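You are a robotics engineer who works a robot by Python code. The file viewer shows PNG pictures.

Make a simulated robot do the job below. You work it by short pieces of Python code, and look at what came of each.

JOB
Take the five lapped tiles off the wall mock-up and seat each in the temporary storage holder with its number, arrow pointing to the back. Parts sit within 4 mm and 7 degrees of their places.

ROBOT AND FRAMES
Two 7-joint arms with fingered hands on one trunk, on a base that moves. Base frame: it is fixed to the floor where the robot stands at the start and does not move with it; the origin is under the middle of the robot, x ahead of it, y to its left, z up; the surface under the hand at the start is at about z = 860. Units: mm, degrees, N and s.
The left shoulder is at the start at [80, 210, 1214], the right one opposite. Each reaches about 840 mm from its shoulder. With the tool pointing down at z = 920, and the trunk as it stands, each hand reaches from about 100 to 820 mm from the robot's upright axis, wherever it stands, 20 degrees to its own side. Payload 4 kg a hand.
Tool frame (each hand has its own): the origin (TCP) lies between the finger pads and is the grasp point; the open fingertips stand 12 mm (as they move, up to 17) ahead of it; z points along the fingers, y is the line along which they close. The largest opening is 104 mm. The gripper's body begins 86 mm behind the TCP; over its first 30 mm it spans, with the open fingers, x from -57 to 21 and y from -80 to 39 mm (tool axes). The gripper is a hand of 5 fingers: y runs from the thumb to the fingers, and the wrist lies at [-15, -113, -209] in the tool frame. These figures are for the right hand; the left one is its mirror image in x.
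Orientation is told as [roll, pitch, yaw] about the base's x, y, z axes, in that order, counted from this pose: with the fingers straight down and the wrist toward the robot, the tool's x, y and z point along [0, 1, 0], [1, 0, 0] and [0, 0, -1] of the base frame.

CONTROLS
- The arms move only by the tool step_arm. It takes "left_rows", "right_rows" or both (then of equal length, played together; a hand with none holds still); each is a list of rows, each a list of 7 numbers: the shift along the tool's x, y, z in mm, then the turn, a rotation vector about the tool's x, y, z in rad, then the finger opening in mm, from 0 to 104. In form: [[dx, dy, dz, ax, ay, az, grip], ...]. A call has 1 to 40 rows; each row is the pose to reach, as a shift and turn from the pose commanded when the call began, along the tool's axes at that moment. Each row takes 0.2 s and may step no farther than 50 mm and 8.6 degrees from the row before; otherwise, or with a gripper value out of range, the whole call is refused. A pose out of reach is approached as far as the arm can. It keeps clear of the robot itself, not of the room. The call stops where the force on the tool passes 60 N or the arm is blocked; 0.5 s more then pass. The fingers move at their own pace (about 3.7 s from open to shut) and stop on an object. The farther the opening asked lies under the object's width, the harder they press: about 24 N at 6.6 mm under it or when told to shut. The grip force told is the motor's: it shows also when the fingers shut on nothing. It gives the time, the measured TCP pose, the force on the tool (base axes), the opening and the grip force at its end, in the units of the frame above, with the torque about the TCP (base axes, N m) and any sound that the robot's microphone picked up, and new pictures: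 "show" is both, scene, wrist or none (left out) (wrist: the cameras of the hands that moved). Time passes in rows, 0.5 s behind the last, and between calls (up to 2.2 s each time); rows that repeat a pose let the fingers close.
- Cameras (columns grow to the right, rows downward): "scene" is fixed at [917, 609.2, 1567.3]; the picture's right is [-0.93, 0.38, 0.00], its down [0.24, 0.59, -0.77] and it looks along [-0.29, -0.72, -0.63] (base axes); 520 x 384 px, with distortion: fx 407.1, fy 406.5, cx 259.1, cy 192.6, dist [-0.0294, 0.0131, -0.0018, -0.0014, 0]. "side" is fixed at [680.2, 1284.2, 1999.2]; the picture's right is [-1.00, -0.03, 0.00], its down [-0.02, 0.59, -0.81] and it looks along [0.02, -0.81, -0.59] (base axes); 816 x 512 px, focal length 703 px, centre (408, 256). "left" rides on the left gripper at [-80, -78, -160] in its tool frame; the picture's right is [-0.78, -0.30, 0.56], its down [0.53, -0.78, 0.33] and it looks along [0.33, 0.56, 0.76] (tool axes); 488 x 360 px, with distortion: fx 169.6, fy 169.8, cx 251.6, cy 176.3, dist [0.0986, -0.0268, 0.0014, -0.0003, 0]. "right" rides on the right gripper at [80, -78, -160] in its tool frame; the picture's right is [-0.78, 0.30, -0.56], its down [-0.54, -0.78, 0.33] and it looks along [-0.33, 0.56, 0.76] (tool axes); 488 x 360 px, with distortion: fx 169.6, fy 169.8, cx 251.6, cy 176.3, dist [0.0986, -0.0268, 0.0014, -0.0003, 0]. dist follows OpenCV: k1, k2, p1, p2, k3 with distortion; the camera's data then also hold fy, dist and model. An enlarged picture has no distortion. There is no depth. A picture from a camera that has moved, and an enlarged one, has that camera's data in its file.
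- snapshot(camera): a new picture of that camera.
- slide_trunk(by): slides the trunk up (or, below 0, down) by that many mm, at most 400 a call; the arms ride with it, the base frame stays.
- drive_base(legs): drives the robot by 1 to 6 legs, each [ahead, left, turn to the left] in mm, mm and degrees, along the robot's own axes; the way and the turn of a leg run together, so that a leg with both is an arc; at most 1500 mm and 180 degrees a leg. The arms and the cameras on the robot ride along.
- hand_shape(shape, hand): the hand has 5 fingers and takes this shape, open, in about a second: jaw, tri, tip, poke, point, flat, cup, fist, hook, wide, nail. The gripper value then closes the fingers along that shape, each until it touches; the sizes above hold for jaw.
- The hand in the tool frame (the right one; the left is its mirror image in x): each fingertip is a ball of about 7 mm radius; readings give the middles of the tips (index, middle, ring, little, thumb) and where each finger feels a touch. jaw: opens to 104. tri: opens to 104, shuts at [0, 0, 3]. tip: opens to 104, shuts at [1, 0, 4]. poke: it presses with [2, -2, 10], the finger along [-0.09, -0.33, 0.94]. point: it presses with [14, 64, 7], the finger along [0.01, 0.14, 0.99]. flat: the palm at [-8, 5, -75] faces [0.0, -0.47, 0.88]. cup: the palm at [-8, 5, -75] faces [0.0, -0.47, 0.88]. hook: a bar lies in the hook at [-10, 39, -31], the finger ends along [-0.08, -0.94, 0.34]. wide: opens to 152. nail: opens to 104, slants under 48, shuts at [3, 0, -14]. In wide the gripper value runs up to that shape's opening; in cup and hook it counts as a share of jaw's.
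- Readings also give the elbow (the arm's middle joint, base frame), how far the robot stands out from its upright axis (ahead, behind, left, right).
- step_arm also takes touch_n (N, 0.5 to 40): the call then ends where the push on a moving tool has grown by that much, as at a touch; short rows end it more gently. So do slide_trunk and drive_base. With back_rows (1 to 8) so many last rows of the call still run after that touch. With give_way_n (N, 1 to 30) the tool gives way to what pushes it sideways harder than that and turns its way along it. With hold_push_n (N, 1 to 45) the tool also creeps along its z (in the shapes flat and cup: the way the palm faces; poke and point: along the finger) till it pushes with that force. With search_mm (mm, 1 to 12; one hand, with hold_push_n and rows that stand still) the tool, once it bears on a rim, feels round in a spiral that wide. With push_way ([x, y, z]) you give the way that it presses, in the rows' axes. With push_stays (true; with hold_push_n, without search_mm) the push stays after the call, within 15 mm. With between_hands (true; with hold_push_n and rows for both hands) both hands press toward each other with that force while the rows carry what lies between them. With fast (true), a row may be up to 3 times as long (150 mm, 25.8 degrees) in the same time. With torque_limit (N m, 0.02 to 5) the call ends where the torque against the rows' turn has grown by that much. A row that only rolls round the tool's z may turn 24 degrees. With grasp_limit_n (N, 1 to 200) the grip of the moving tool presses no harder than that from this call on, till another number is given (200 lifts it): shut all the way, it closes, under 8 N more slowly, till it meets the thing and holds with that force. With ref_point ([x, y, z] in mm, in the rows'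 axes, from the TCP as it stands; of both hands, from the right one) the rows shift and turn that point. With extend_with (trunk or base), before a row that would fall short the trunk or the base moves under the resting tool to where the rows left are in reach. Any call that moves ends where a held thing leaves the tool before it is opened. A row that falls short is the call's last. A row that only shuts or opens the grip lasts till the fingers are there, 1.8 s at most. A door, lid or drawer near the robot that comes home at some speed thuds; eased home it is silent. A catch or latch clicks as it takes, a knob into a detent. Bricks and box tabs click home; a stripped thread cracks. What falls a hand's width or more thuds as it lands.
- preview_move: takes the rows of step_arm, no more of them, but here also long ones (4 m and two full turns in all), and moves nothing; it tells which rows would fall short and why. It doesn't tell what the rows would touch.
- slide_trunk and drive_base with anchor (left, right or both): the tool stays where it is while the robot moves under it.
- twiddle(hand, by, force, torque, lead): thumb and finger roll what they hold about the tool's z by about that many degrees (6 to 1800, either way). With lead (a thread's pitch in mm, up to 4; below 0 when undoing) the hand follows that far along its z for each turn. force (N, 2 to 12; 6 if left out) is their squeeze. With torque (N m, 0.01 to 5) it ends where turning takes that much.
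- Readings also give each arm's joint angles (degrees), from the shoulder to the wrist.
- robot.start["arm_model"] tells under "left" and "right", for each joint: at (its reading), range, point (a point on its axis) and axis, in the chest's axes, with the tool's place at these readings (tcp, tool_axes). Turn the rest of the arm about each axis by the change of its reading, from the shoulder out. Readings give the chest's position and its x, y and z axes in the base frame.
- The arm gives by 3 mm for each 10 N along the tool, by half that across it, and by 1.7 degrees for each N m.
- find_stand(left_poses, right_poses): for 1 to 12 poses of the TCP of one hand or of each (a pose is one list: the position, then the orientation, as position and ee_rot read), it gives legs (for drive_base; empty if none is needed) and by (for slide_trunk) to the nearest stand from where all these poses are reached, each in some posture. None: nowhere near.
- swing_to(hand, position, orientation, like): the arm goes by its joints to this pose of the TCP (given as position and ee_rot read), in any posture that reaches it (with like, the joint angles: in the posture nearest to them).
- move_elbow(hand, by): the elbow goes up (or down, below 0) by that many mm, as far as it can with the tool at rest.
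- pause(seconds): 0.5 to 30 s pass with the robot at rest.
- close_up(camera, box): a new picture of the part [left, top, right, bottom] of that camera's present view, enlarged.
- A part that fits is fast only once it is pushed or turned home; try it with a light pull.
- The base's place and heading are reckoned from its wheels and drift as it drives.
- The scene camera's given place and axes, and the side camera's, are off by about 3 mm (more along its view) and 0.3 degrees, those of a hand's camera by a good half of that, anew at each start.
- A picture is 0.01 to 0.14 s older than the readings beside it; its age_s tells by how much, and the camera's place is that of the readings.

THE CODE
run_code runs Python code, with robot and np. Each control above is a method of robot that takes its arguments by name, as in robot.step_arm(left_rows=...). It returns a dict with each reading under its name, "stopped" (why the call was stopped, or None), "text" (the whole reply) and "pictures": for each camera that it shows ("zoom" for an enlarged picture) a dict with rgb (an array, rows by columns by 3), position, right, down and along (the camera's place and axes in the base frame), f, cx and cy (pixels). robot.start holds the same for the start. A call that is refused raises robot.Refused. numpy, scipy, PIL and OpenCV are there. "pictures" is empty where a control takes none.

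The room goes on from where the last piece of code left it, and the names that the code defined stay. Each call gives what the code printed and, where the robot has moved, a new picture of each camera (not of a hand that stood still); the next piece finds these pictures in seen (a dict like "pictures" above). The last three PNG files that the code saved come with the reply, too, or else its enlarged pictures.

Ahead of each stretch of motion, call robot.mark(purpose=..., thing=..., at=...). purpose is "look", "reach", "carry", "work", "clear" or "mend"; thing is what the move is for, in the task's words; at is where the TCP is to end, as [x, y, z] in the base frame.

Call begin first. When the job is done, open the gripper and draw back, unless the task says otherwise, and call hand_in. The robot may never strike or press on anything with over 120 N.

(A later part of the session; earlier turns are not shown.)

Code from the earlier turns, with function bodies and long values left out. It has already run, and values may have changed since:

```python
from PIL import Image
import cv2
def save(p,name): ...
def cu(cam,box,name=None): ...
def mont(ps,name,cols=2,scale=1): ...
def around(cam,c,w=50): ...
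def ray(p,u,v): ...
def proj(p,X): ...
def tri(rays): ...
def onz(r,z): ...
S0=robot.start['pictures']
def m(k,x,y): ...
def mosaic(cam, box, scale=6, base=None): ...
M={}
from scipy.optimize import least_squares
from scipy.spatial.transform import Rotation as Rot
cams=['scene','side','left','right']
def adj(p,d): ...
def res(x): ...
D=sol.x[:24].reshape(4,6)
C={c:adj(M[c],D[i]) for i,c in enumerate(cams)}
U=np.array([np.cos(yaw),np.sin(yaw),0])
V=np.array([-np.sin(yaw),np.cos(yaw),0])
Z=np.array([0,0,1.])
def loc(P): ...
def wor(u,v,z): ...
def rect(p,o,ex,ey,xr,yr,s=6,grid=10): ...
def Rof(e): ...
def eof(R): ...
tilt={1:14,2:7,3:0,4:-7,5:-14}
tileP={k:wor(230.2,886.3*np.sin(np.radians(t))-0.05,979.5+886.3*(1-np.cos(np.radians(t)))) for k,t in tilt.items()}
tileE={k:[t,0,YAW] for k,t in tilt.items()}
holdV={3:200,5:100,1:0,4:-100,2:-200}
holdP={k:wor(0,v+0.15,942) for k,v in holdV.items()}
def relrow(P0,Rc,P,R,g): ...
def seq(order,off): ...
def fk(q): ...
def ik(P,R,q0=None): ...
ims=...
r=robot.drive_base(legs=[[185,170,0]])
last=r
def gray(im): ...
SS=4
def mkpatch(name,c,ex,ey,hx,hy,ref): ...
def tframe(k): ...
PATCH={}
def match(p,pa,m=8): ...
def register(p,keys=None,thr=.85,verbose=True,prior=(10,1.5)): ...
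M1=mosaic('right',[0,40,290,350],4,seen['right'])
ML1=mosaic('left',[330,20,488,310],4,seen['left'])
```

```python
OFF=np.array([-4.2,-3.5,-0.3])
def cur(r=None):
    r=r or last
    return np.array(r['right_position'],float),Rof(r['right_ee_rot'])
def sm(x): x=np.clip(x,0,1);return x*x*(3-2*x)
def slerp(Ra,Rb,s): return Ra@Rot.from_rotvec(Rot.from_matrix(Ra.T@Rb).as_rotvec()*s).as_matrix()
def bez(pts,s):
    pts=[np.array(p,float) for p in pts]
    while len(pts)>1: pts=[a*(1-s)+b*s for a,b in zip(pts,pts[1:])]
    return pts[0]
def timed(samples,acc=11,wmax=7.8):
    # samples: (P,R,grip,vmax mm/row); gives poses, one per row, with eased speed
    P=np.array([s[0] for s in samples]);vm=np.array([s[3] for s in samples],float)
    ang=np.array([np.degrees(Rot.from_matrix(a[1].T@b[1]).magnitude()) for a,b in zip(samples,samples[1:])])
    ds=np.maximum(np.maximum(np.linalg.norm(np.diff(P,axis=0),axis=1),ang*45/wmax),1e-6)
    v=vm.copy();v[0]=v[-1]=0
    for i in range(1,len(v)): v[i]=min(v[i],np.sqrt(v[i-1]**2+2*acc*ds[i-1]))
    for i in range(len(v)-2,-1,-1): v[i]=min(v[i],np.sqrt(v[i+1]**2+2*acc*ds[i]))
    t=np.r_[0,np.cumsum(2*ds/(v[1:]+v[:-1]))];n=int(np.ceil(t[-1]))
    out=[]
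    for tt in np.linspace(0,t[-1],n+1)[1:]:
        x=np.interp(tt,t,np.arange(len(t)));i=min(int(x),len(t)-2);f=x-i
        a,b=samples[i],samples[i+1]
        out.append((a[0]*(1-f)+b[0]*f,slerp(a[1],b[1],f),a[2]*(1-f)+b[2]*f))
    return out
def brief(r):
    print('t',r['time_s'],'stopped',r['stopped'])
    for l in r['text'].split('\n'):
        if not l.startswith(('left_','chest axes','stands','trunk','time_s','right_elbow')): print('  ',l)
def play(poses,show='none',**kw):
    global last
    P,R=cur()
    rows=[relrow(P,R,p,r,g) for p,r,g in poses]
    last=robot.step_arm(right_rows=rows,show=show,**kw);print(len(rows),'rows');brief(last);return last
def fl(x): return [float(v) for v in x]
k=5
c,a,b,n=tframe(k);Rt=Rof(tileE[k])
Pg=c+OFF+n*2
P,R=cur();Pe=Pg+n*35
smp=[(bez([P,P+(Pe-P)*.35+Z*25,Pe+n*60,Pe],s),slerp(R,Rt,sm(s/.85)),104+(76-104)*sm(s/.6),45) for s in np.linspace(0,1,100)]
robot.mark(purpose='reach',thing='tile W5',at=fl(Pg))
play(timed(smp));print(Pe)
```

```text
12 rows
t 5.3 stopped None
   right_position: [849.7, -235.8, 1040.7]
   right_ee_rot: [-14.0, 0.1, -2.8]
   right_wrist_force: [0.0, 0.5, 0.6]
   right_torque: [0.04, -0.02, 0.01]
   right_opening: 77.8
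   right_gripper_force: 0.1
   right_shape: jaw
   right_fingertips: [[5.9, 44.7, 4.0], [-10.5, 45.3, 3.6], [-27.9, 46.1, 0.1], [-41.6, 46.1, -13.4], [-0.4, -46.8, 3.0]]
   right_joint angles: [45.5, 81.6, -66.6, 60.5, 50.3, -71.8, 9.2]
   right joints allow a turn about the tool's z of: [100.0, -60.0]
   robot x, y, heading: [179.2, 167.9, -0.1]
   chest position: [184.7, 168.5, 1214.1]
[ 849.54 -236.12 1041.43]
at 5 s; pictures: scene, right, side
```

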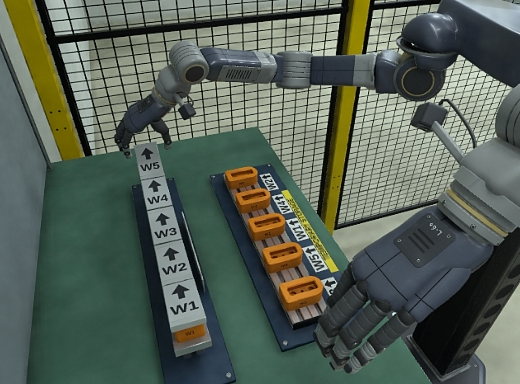

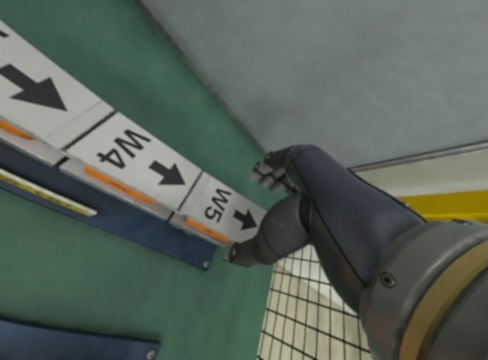

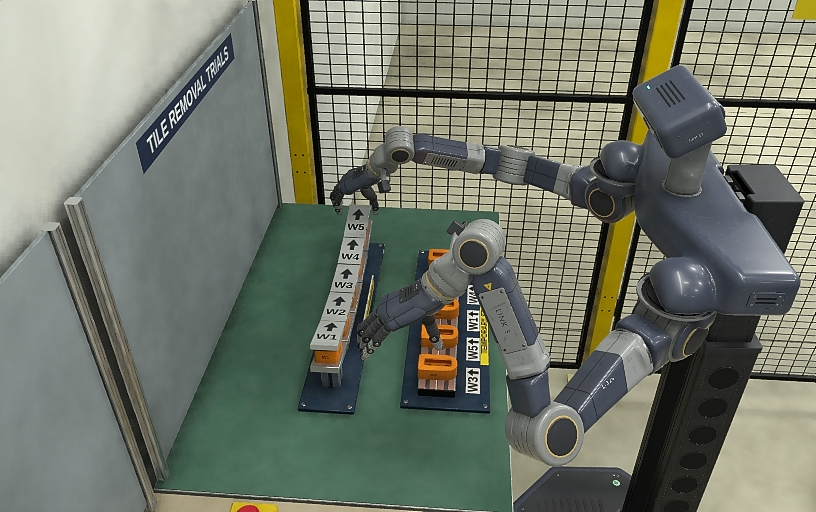

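```python
def shifted(p,off): q=dict(p);q['position']=np.array(p['position'])-off;return q
M2=mosaic('right',[0,40,310,290],4,seen['right'])
q=shifted(M2,OFF);d2,ob=register(q)
q2=adj(q,d2)
def camR(p): return np.c_[p['right'],p['down'],p['along']]
def to_rep(praw,preg,Xw): return np.array(praw['position'])+camR(praw)@camR(preg).T@(Xw-preg['position'])
P,R=cur()
for kk in (5,4,3):
    Xr=to_rep(M2,q2,tileP[kk]);print(kk,Xr-tileP[kk],R.T@(Xr-P))
def dots(p,pts,rad=7,col=(255,0,0)):
    im=p['rgb'].copy()
    for X_ in pts:
        uv=proj(p,X_)[0];z=(X_-p['position'])@p['along']
        cv2.circle(im,(int(uv[0]*16),int(uv[1]*16)),int(16*rad*p['f']/z),col,1,cv2.LINE_AA,4)
    return im
tips=[P+R@np.array(t) for t in last['right_fingertips']]
def fixcam(cam,Xw,w):
    uv=proj(S0[cam],Xw)[0];H,W=S0[cam]['rgb'].shape[:2];h=w*H/W
    return adj(cu(cam,fl([uv[0]-w/2,uv[1]-h/2,uv[0]+w/2,uv[1]+h/2])),D[cams.index(cam)])
ps=[fixcam('scene',P-OFF-Z*10,70),fixcam('side',P-OFF-Z*10,80)]
mont([dots(p,[t-OFF for t in tips]) for p in ps],'a.png',scale=1.3)
Image.fromarray(dots(M2,tips)).save('b.png')
```

```text
[('T4a', [-0.10000000149011612, 1.899999976158142]), ('T4b', [-1.0, 1.899999976158142]), ('T5a', [1.2999999523162842, 1.899999976158142]), ('T5b', [0.699999988079071, 2.0])]
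n 4 d [-0.41 -0.2  -2.68 -0.13  0.1  -0.08] rms 0.09
5 [-3.31 -2.83  2.22] [-0.41  0.73 33.75]
4 [-3.43 -2.78  2.49] [107.58   1.18  26.88]
3 [-3.57 -2.75  2.76] [213.93   1.59   6.89]
at 5 s; pictures: b.png
```

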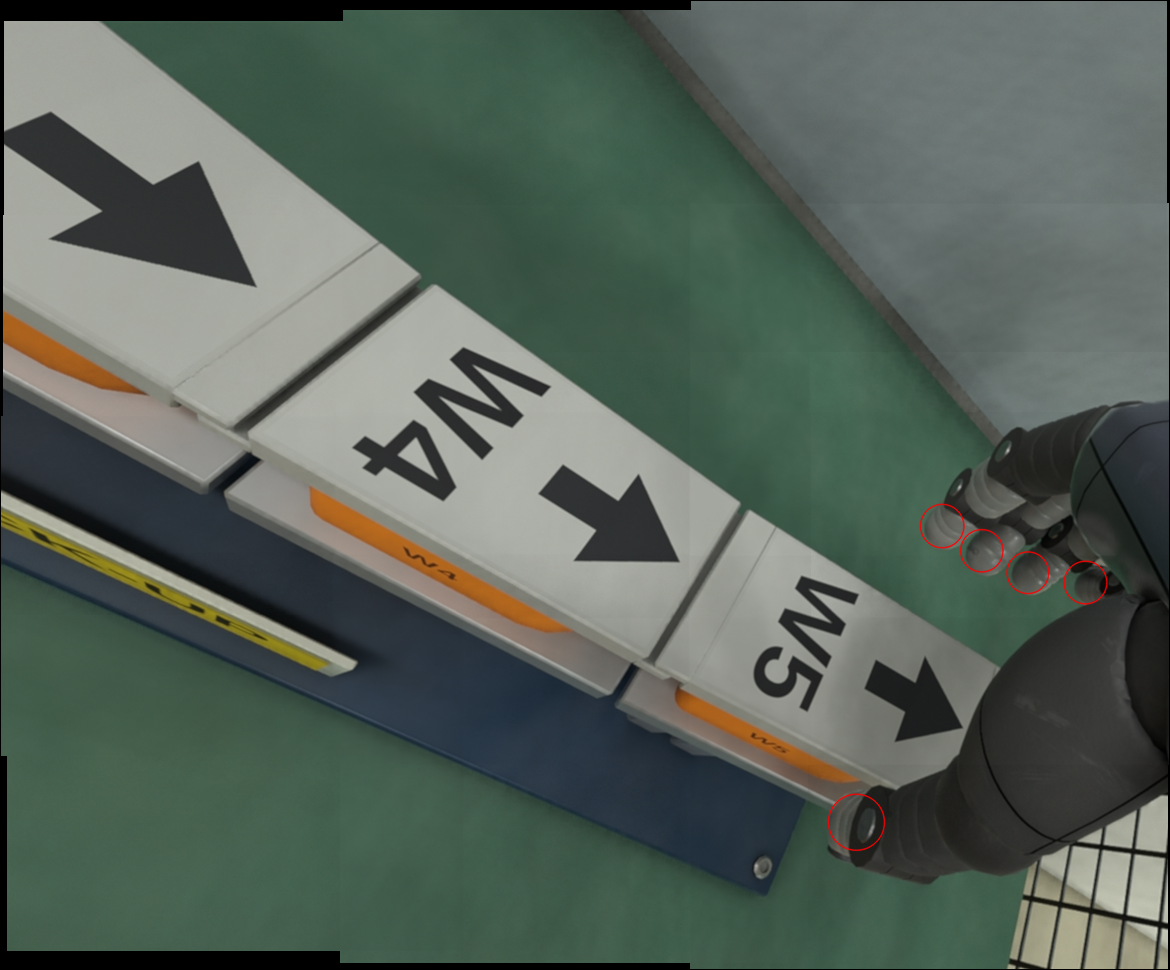

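View /workdir/runs/start0/a.png

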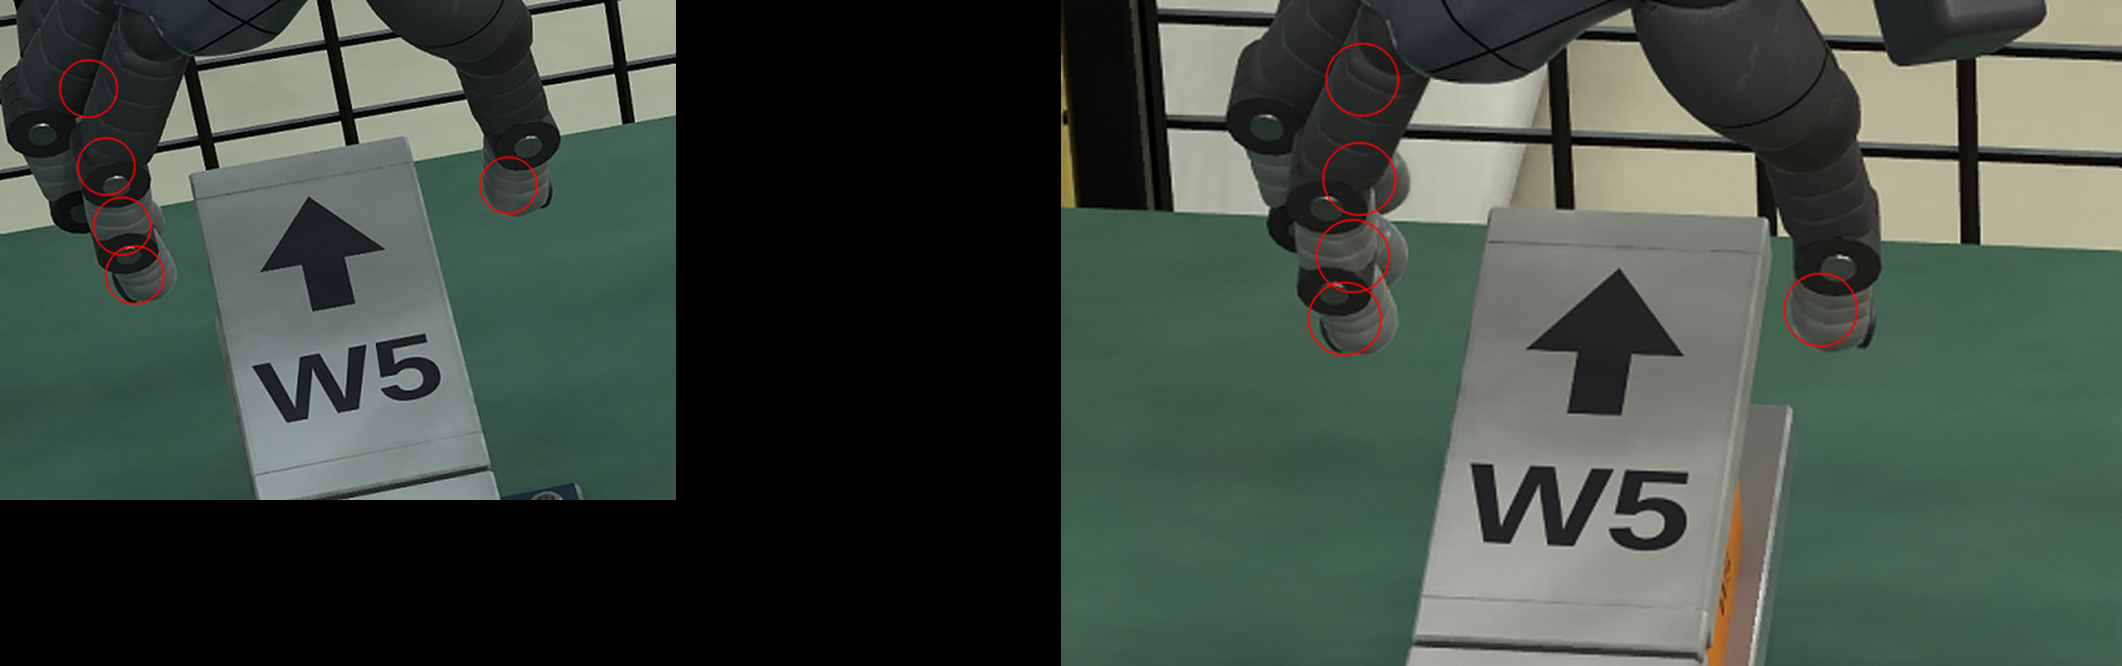

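```python
OFF=np.array([-2.2,-2.4,1.2])
def graspP(k):
    c,a,b,n=tframe(k);return c+OFF-3.5*n-3*a+0.5*b
def line(Pe,Re,g0,g1,v=20,acc=8):
    P,R=cur()
    return timed([(P+(Pe-P)*s,slerp(R,Re,s),g0+(g1-g0)*s,v) for s in np.linspace(0,1,50)],acc)
Pg=graspP(5)
robot.mark(purpose='reach',thing='tile W5',at=fl(Pg))
play(line(Pg,Rt,70,70)+[(Pg,Rt,46)])
M3=mosaic('right',[60,70,310,290],4)
save(M3,'b.png');P,R=cur()
mont([fixcam('scene',P-OFF-Z*10,70),fixcam('side',P-OFF-Z*10,80)],'a.png')
```

```text
6 rows
t 8.6 stopped None
   right_position: [850.2, -242.3, 1005.3]
   right_ee_rot: [-14.0, 0.1, -3.1]
   right_wrist_force: [3.3, -0.1, 0.2]
   right_torque: [-0.02, -0.1, 0.07]
   right_opening: 49.1
   right_gripper_force: 11.3
   right_shape: jaw
   right_fingertips: [[6.7, 32.0, 4.5], [-10.8, 32.1, 4.4], [-28.8, 32.0, -0.4], [-43.7, 27.8, -12.2], [0.0, -35.0, 2.3]]
   right_touch: [[6.4, 26.9, 3.2], [-11.2, 27.5, 4.0], [-28.2, 26.4, 1.1], -, [0.4, -29.0, 2.6]]
   right_joint angles: [46.0, 77.6, -67.6, 59.9, 47.6, -68.2, 9.3]
   right joints allow a turn about the tool's z of: [90.0, -60.0]
   robot x, y, heading: [179.3, 167.9, -0.1]
   chest position: [186.5, 167.8, 1215.1]
at 9 s; pictures: scene, right, side, b.png, a.png
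```

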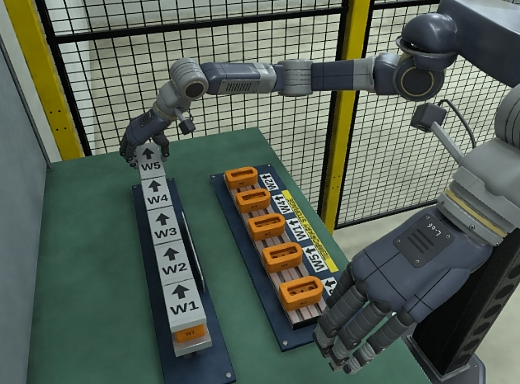

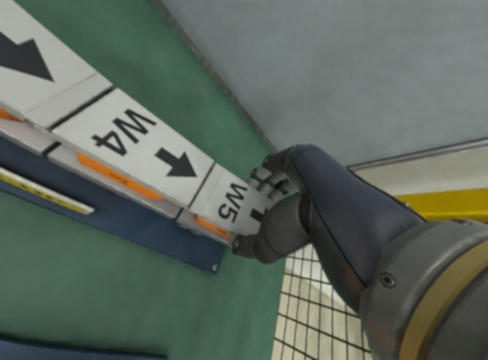

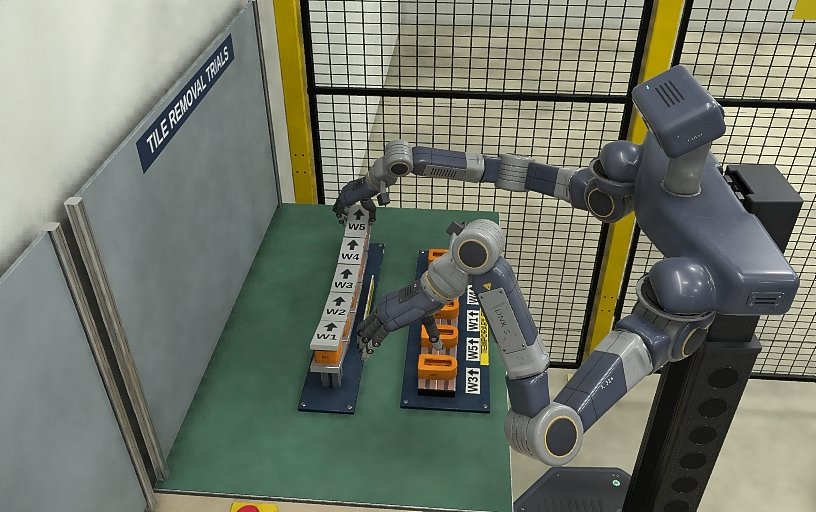

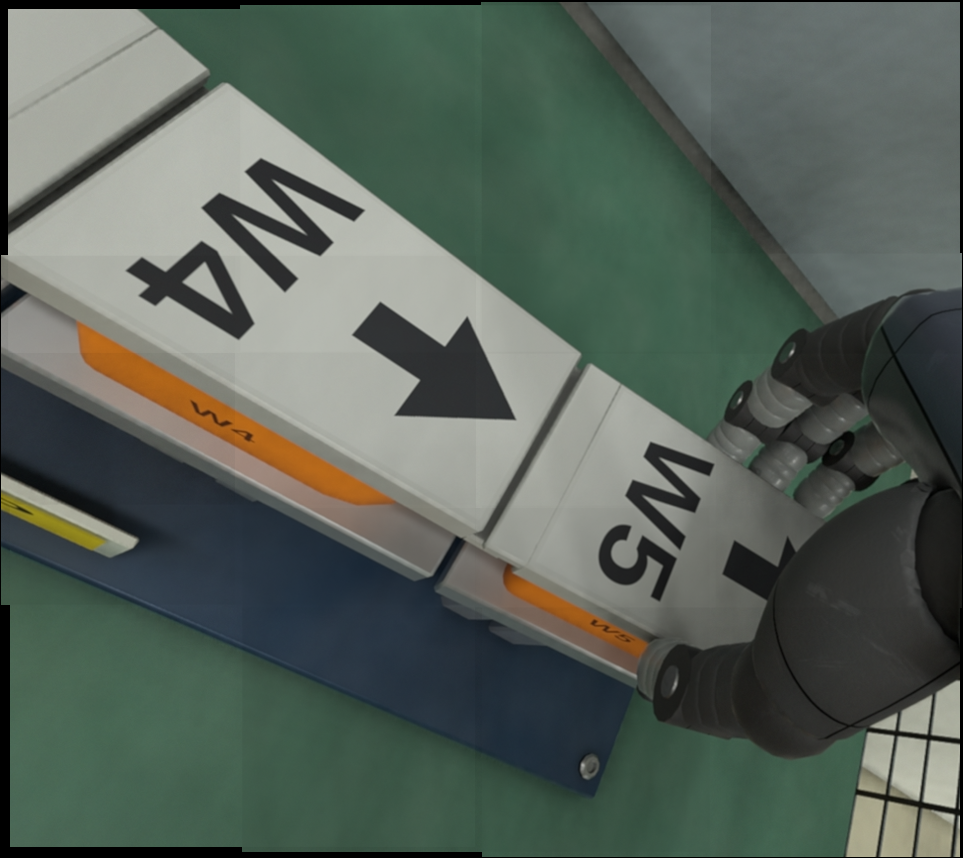

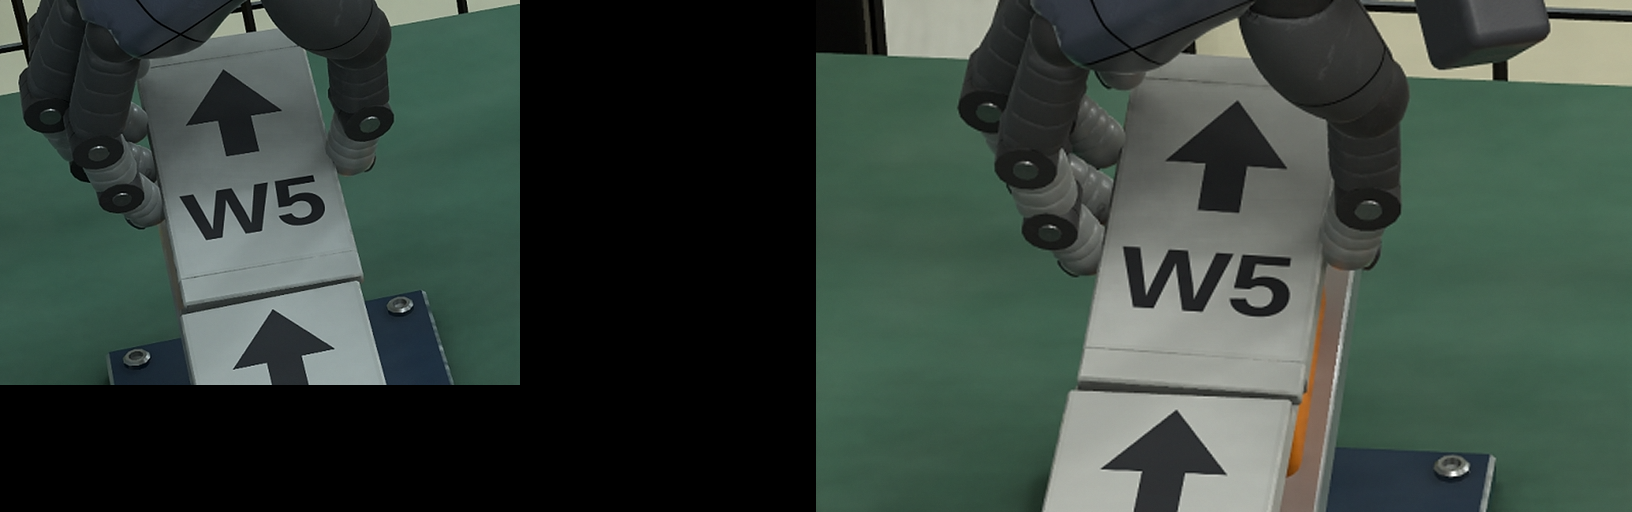

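```python
c,a,b,n=tframe(5)
robot.mark(purpose='carry',thing='tile W5',at=fl(holdP[5]+OFF-3.5*Z))
P,R=cur()
play([(P,R,41)]+line(P+n*26,R,41,41,v=5,acc=4),touch_n=20)
M4=mosaic('right',[60,70,310,290],4)
save(M4,'b.png');P,R=cur()
mont([fixcam('scene',P-OFF-Z*10,70),fixcam('side',P-OFF-Z*10,80)],'a.png')
```

```text
8 rows
t 10.7 stopped None
   right_position: [848.9, -235.6, 1030.7]
   right_ee_rot: [-14.0, 0.2, -3.3]
   right_wrist_force: [0.0, 0.5, -0.8]
   right_torque: [0.01, 0.02, -0.04]
   right_opening: 46.2
   right_gripper_force: 19.3
   right_shape: jaw
   right_fingertips: [[6.4, 31.2, 4.0], [-11.4, 31.1, 4.1], [-27.9, 31.1, -0.3], [-43.3, 26.9, -12.0], [1.5, -35.6, 3.1]]
   right_touch: [[5.4, 26.5, 4.2], [-10.1, 26.3, 3.3], [-27.3, 26.1, -0.2], -, [0.9, -29.3, 3.4]]
   right_joint angles: [45.5, 80.7, -67.6, 60.4, 49.7, -70.7, 10.1]
   right joints allow a turn about the tool's z of: [90.0, -60.0]
   robot x, y, heading: [179.2, 167.9, -0.1]
   chest position: [185.7, 167.9, 1213.6]
at 11 s; pictures: scene, right, side, b.png, a.png
```

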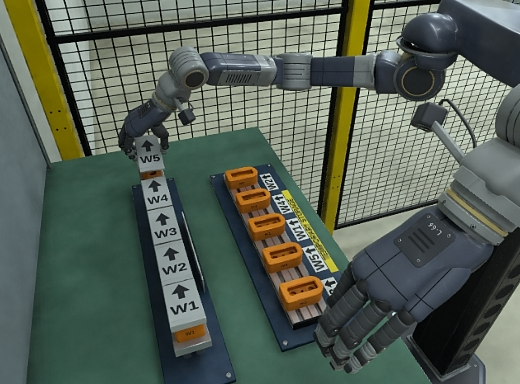

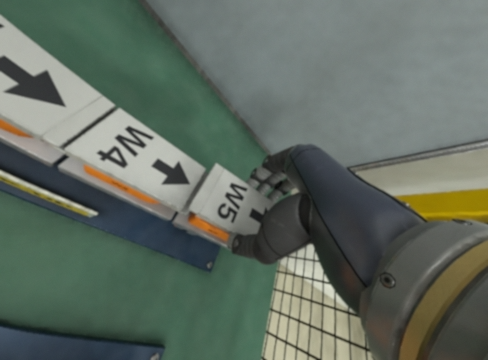

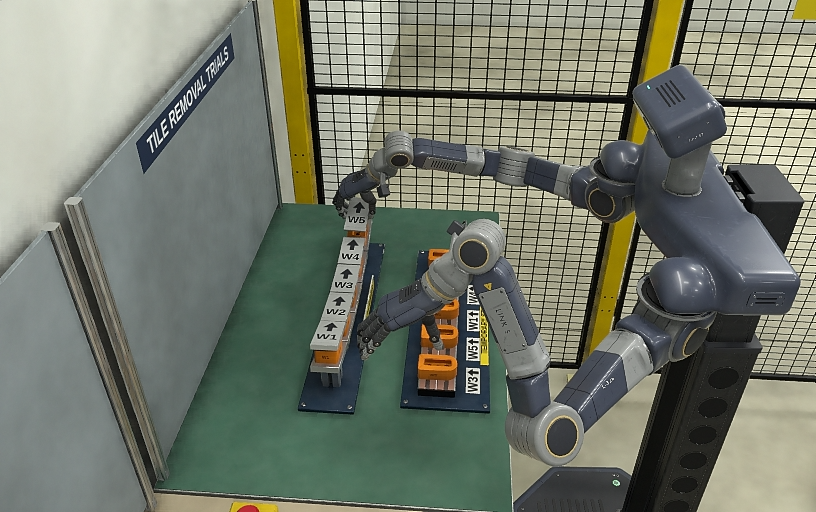

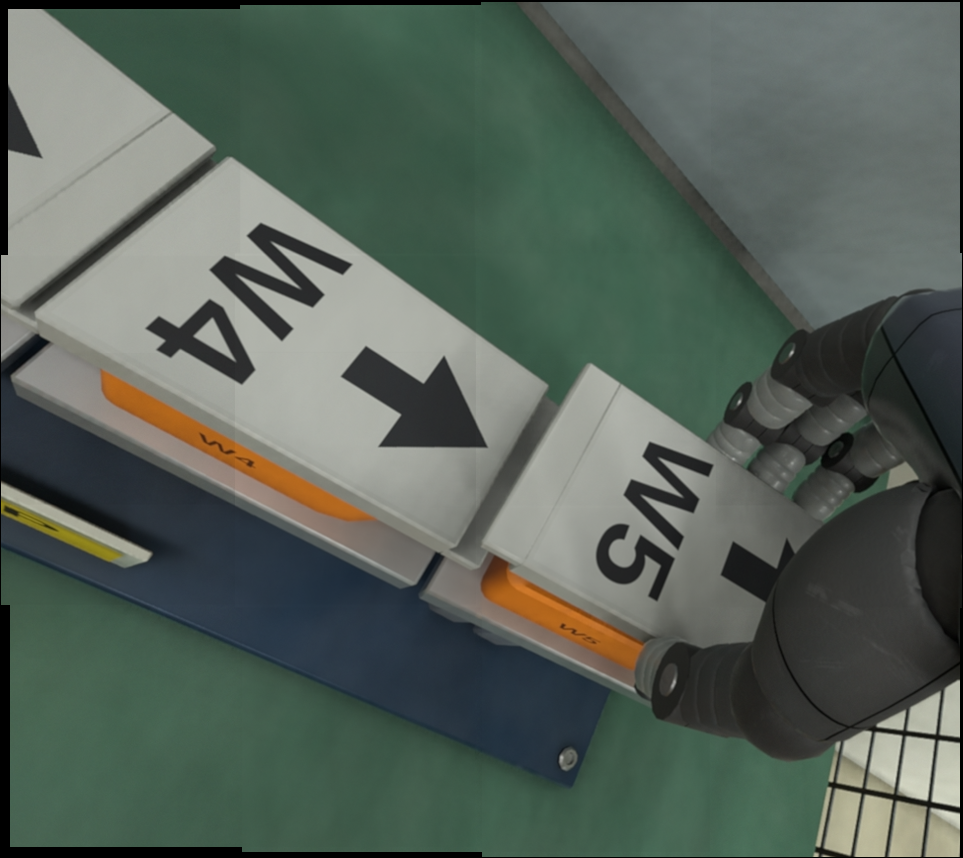

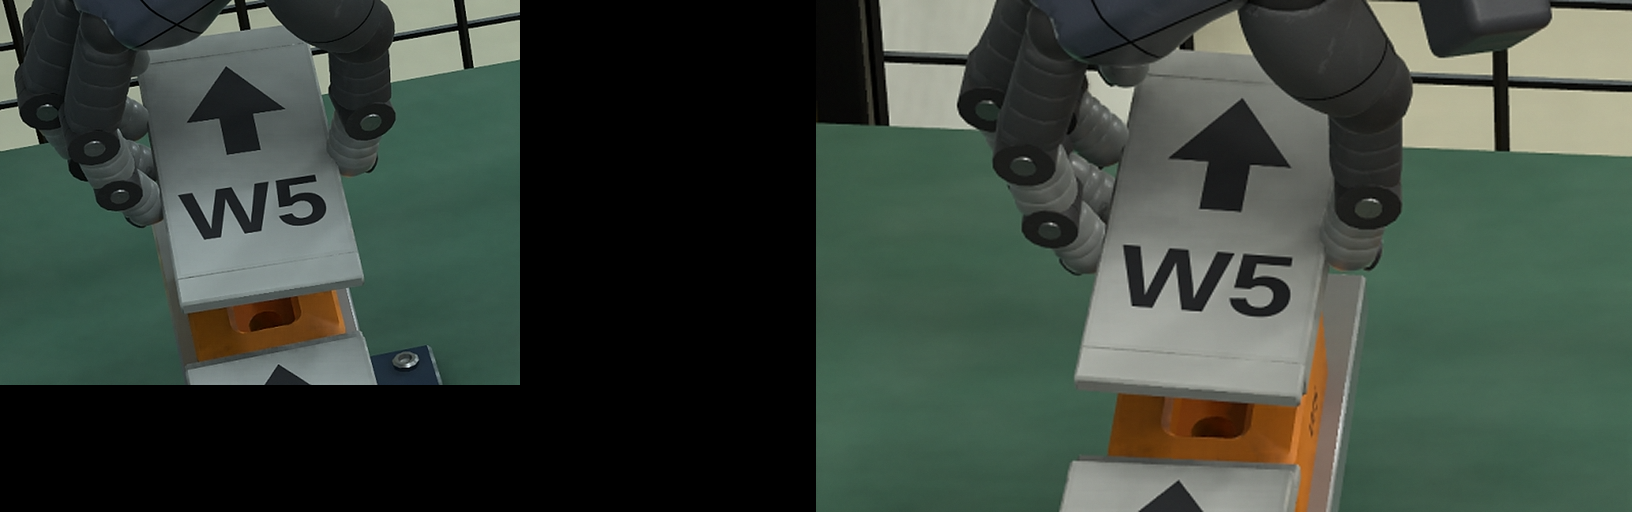

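```python
TP={}
for k in tilt:
    c,a,b,n=tframe(k)
    TP[k]=[((da,db),mkpatch('',c+da*a+db*b,a,b,hx,hy,C['scene'])) for da,db,hx,hy in [(-22,10,15,13),(-22,-11,15,12),(30,0,13,15),(9,0,7,11)]]
def tilepose(k,views,c0,Rm0,thr=.85,pri=(5,1.5)):
    # Rm: columns arrow, left, normal
    d=np.zeros(6)
    def pose(d): return c0+Rm0@d[:3],Rm0@Rot.from_rotvec(np.radians(d[3:])).as_matrix()
    for it in range(4):
        c,Rm=pose(d);ob=[]
        for vi,p in enumerate(views):
            for j,((da,db),pa) in enumerate(TP[k]):
                l=np.array([da,db,0.]);pp=dict(pa,c=c+Rm@l,ex=Rm[:,0],ey=Rm[:,1])
                uv,s,sh=match(p,pp,7 if it==0 else 3)
                if uv is not None and s>thr: ob.append((p,l,uv,((c-p['position'])@p['along'])/p['f'],(vi,j)))
        def f(d):
            c,Rm=pose(d)
            return np.r_[np.concatenate([(proj(p,c+Rm@l)[0]-uv)*w/.15 for p,l,uv,w,_ in ob]),d[:2]/10,d[2]/pri[0],d[3:5]/pri[1],d[5]/10]
        s=least_squares(f,d,loss='soft_l1');d=s.x
    print('used',[o[4] for o in ob],'rms mm',(np.sqrt((s.fun[:-6]**2).mean())*.15).round(2),'d',d)
    return pose(d)
RT=np.diag([-1.,1,-1])  # tile axes in the tool frame
P,R=cur()
vs=[fixcam('scene',P-OFF-Z*10,70),fixcam('side',P-OFF-Z*10,80)]
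q=shifted(M4,OFF);d4,ob=register(q,['T4a','T4b']);q4=adj(q,d4)
c0=P-OFF+R@np.array([-3,-1,-3.5])
cw,Rw=tilepose(5,vs+[q4],c0,R@RT)
print('in tool',R.T@(cw+OFF-P),np.degrees(Rot.from_matrix(R.T@Rw@RT).as_rotvec()))
cw2,Rw2=tilepose(5,[q],c0,R@RT,pri=(1,.7))
print('hand cam only',R.T@(cw2+OFF-P),np.degrees(Rot.from_matrix(R.T@Rw2@RT).as_rotvec()))
mont([rect(p,cw,Rw[:,0],Rw[:,1],(-70,70),(-40,40),6,10) for p in vs+[q4]],'a.png')
```

```text
[('T4a', [0.699999988079071, -0.0]), ('T4b', [0.10000000149011612, -0.0])]
n 2 d [ 0.72  0.11 -1.67  0.04 -0.01 -0.04] rms 0.01
used [(0, 0), (0, 1), (0, 2), (0, 3), (1, 0), (1, 1), (1, 2), (1, 3), (2, 0), (2, 1), (2, 3)] rms mm 0.45 d [-0.94 -0.57 -1.67  1.75 -0.1  -1.1 ]
in tool [-2.06 -1.57 -1.83] [-1.75 -0.1   1.1 ]
used [(0, 0), (0, 1), (0, 3)] rms mm 0.13 d [-1.68 -2.71  3.79 -0.06 -1.28 -1.9 ]
hand cam only [-1.32 -3.71 -7.29] [ 0.06 -1.28  1.9 ]
at 11 s; pictures: a.png
```

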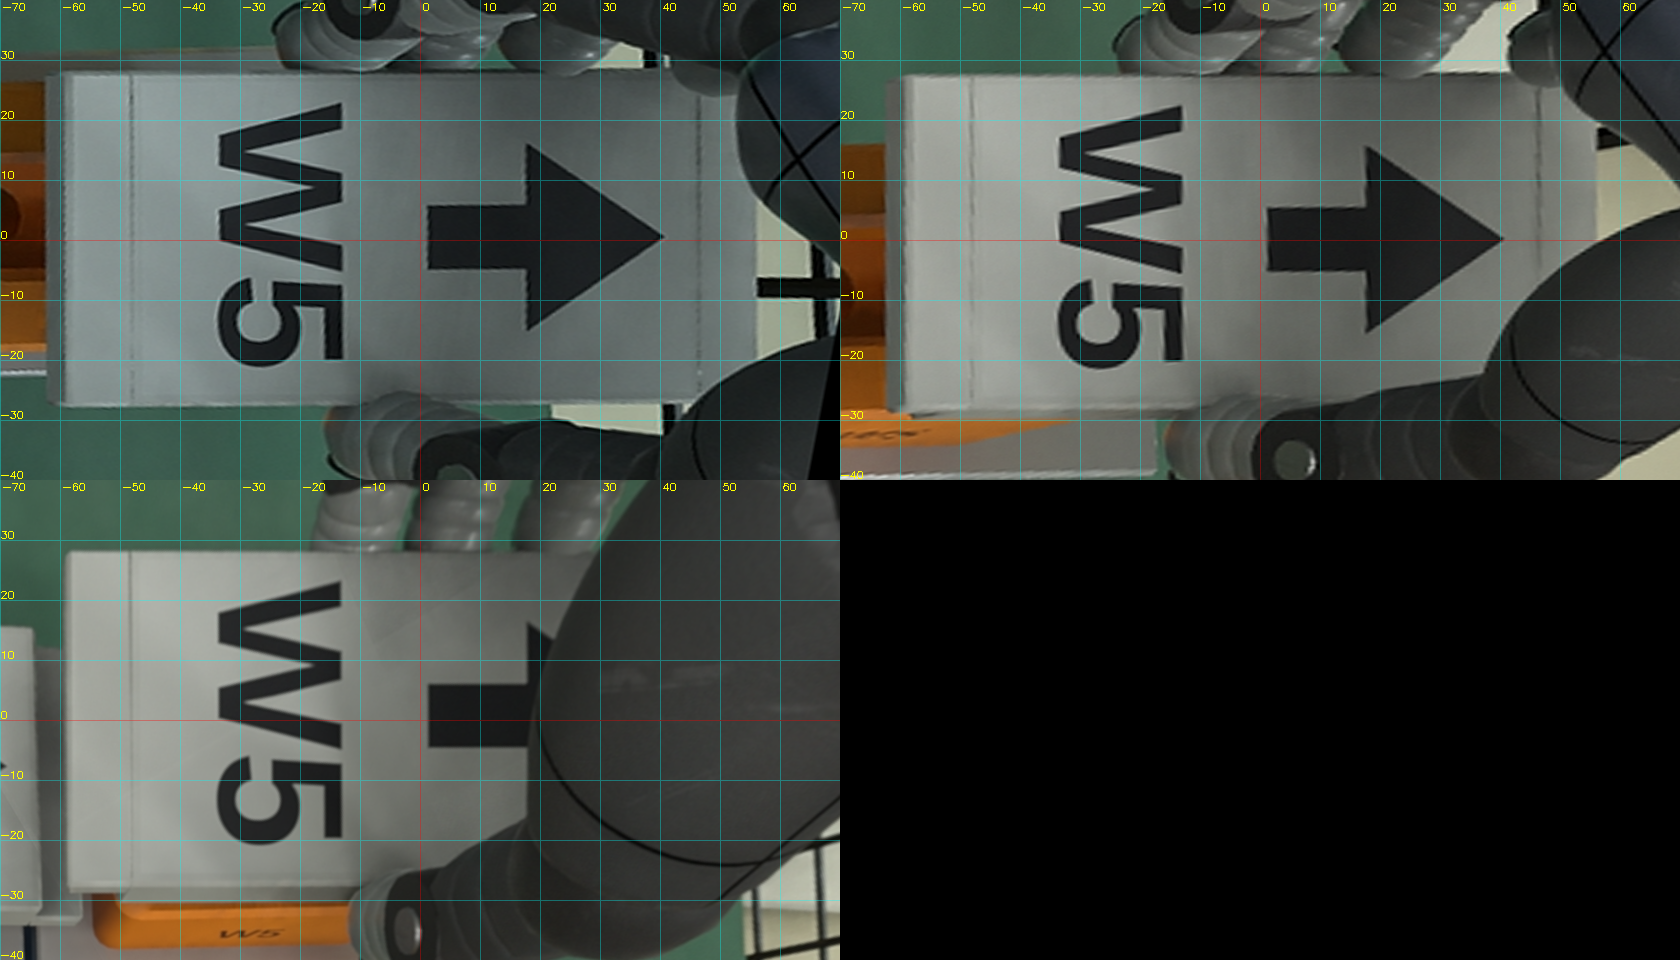

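```python
RH=np.c_[U,V,Z]   # seated tile: arrow to the back
onwall={1,2,3,4};stored=set()
def boxes():
    B=[]
    for k in tilt:
        c,a,b,n=tframe(k);Rm=np.c_[a,b,n]
        if k in onwall: B.append(('T%d'%k,c-6*n,Rm,np.array([59,28,6])))
        B.append(('WH%d'%k,c-36*n,Rm,np.array([42,24,15])));B.append(('WP%d'%k,c-57*n,Rm,np.array([58,31,6])))
        B.append(('H%d'%k,wor(0,holdV[k],905.5),RH,np.array([42,24,15])))
        if k in stored: B.append(('S%d'%k,holdP[k]-6*Z,RH,np.array([59,28,6])))
    B.append(('sign',wor(176,0,905),RH,np.array([6,115,35])))
    return B
tpts=np.array([[x,y,-12] for x in np.linspace(-58,58,7) for y in(-27.5,0,27.5)]+[[x,y,-34] for x in(-28,0,28) for y in(-9,9)],float)
def clearance(smp,hold=None):
    out=[]
    for P,R,g,*_ in smp:
        pts=[(P-OFF+R@np.array([x,s*(max(g,54)/2+7),4]),8) for x,s in[(6,1),(-11,1),(-28,1),(0,-1)]]
        if hold is not None: pts+=[(P-OFF+R@(hold[0]+hold[1]@t),0) for t in tpts]
        A=np.array([p for p,_ in pts]);rr=np.array([r for _,r in pts])
        out.append(min((round(float((np.linalg.norm(np.maximum(np.abs((A-c)@Rm)-h,0),axis=1)-rr).min())),nm) for nm,c,Rm,h in boxes()))
    return out
def seatpose(k,hold):
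    R=RH@hold[1].T;return holdP[k]+OFF-R@hold[0],R
def carry(k,hold,g=41,hover=20):
    P,R=cur();n=tframe(k)[3];Ps,Rs=seatpose(k,hold);Pe=Ps+Z*hover
    pts=[P,P+n*35,P+n*35-U*120,Pe+Z*85,Pe+Z*45,Pe]
    return timed([(bez(pts,s),slerp(R,Rs,sm((s-.1)/.8)),g,45) for s in np.linspace(0,1,150)])
hold=(np.array([-2,-1.6,-2.]),Rot.from_rotvec(np.radians([0,0,1.1])).as_matrix()@RT)
poses=carry(5,hold);cl=clearance(poses,hold);print(cl)
if min(cl)[0]>=7:
    robot.mark(purpose='carry',thing='tile W5',at=fl(seatpose(5,hold)[0]))
    play(poses);print(poses[-1][0],eof(poses[-1][1]))
    P,R=cur();M5=mosaic('right',[20,20,330,340],4);v5=fixcam('scene',P-OFF-Z*20,100)
    save(M5,'b.png');mont([v5],'a.png',1,2)
```

```text
[(19, 'T4'), (20, 'T4'), (20, 'T4'), (36, 'T4'), (53, 'T4'), (62, 'T4'), (72, 'T4'), (80, 'T4'), (88, 'T4'), (85, 'H1'), (80, 'H1'), (76, 'H1'), (70, 'H1'), (59, 'H5'), (46, 'H5'), (27, 'H5'), (13, 'H5'), (8, 'H5')]
18 rows
t 12.7 stopped stopped in row 8 (right hand): the held thing left the tool; the commanded pose is now the measured one
   right_position: [733.7, -112.3, 1051.0]
   right_ee_rot: [-9.3, 2.7, 29.7]
   right_wrist_force: [0.2, -0.6, 0.6]
   right_torque: [-0.02, -0.01, 0.04]
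   right_opening: 40.0
   right_gripper_force: 0.0
   right_shape: jaw
   right_fingertips: [[6.2, 27.5, 3.8], [-11.4, 26.6, 4.7], [-27.1, 28.0, 1.2], [-41.9, 30.0, -12.3], [0.2, -27.2, 3.0]]
   right_joint angles: [56.7, 75.5, -63.7, 92.3, 68.0, -81.1, -5.3]
   right joints allow a turn about the tool's z of: [180.0, -110.0]
   robot x, y, heading: [179.2, 167.9, -0.1]
   chest position: [185.3, 168.2, 1213.1]
   stopped in row 8 (right hand): the held thing left the tool; the commanded pose is now the measured one
[636.21  84.27 961.2 ] [ 0.    0.   88.01]
at 13 s; pictures: scene, right, side, b.png, a.png
```

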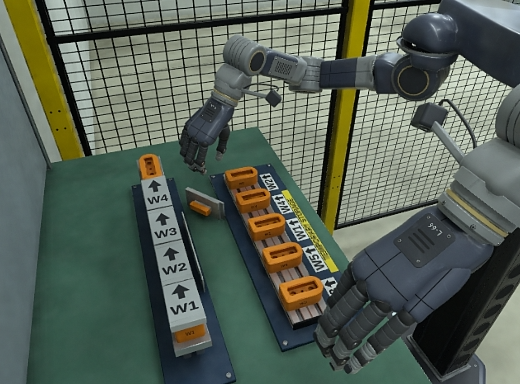

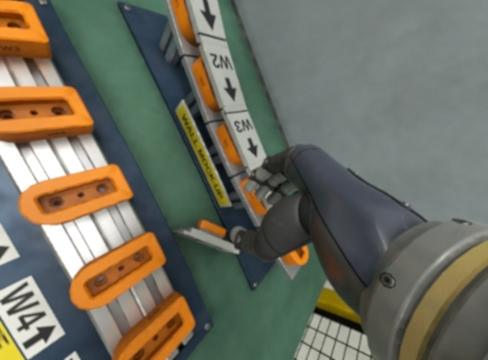

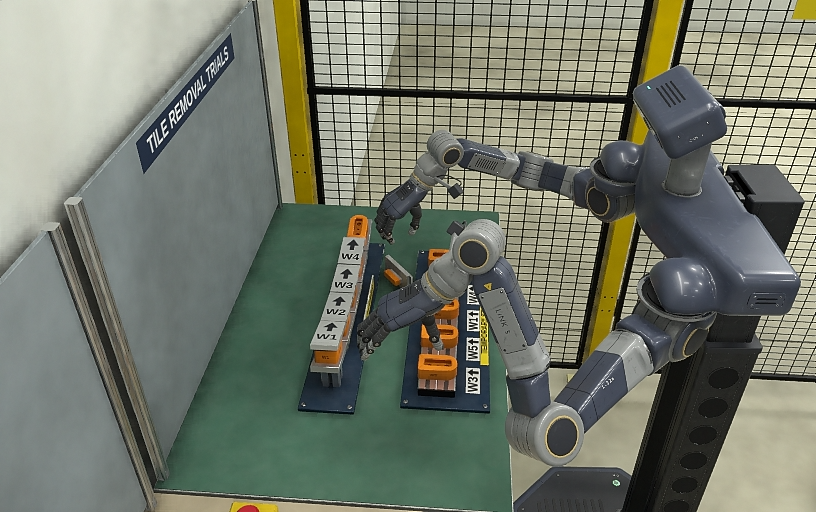

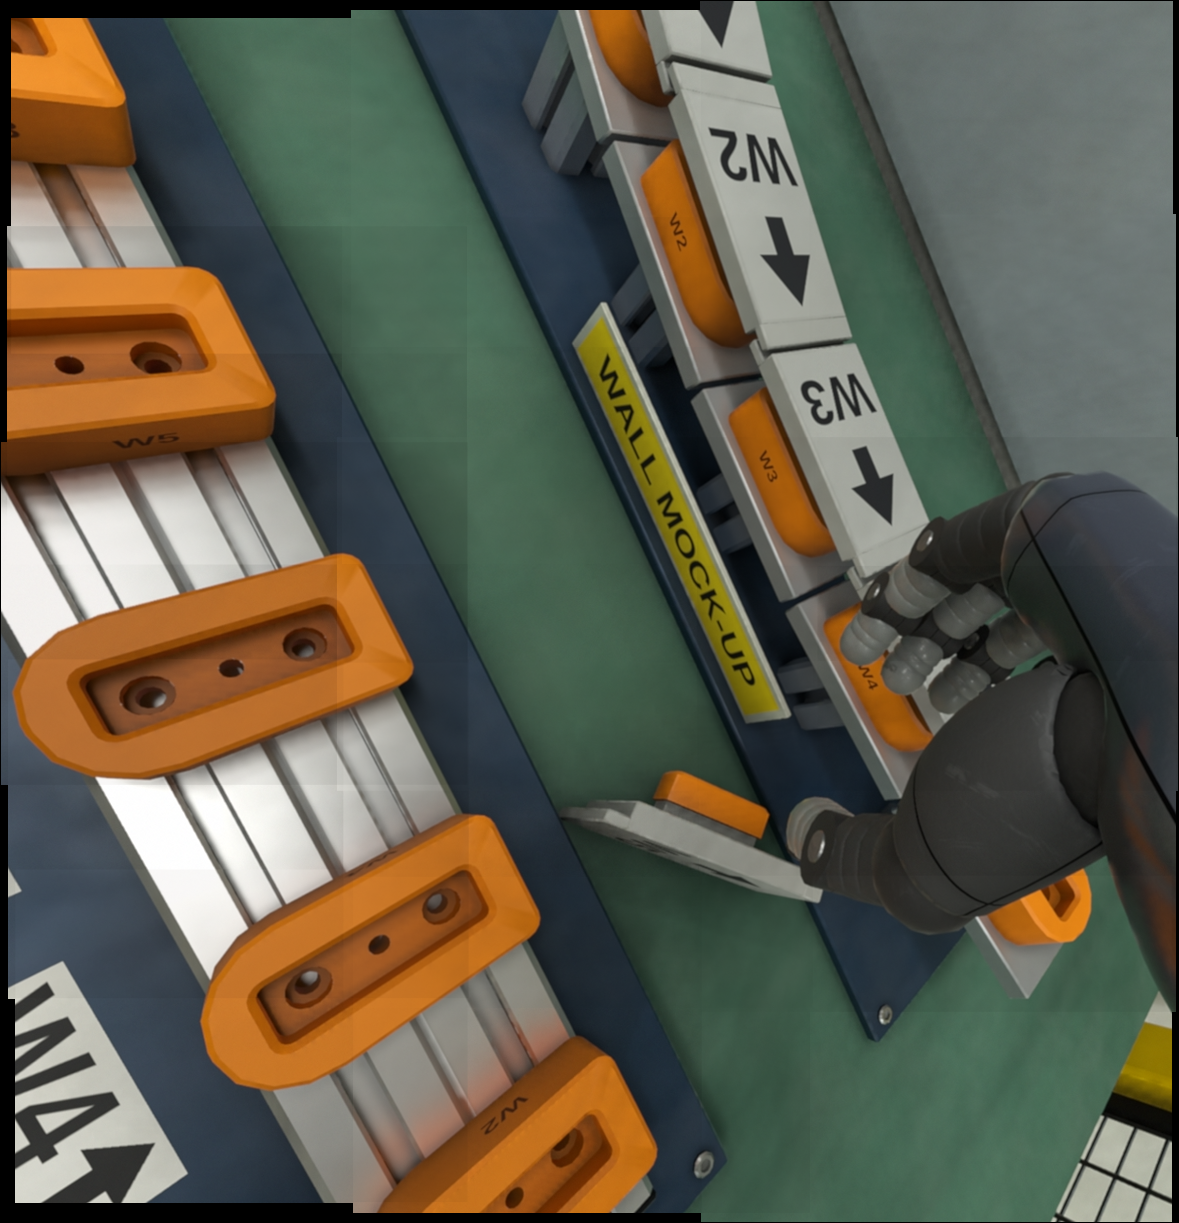

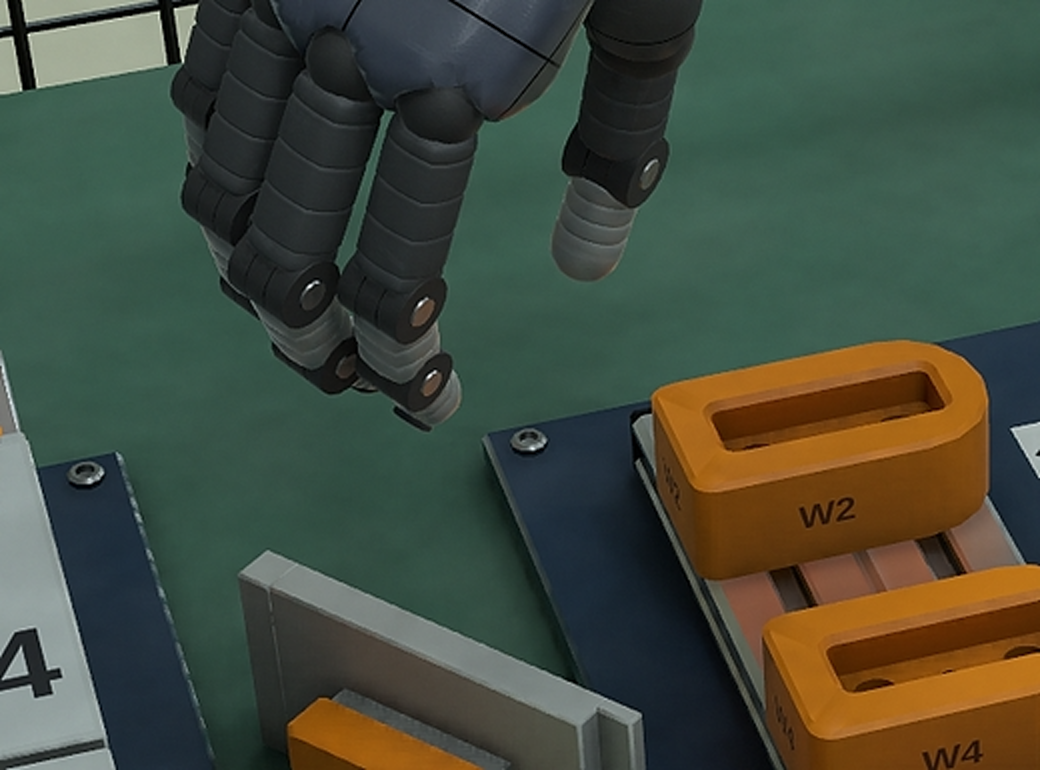

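```python
print([p[2]-41 for p in poses])
print([l for l in last['text'].split('\n') if 'sound' in l])
q=shifted(M5,OFF);d5,ob=register(q,[k for k in PATCH if not k.startswith('T5')]);q5=adj(q,d5)
g=np.array([755,-180,885.])
w1=fixcam('scene',g,66);w2=fixcam('side',g,75)
w3=adj(shifted(cu('right',[160,195,270,276]),OFF),d5)
mont([w1],'a.png',1,2);mont([w2],'b.png',1,1.5);mont([w3],'c.png',1,2)
```

```text
[np.float64(0.0), np.float64(0.0), np.float64(0.0), np.float64(0.0), np.float64(0.0), np.float64(0.0), np.float64(0.0), np.float64(0.0), np.float64(0.0), np.float64(0.0), np.float64(0.0), np.float64(0.0), np.float64(0.0), np.float64(0.0), np.float64(0.0), np.float64(0.0), np.float64(0.0), np.float64(0.0)]
[]
[('T2a', [0.800000011920929, -1.399999976158142]), ('T2b', [0.800000011920929, -1.399999976158142]), ('T3a', [0.8999999761581421, -1.5]), ('T3b', [0.8999999761581421, -1.5])]
n 4 d [ 1.38  0.72 -0.41  0.   -0.08  0.02] rms 0.02
at 13 s; pictures: a.png, b.png, c.png
```

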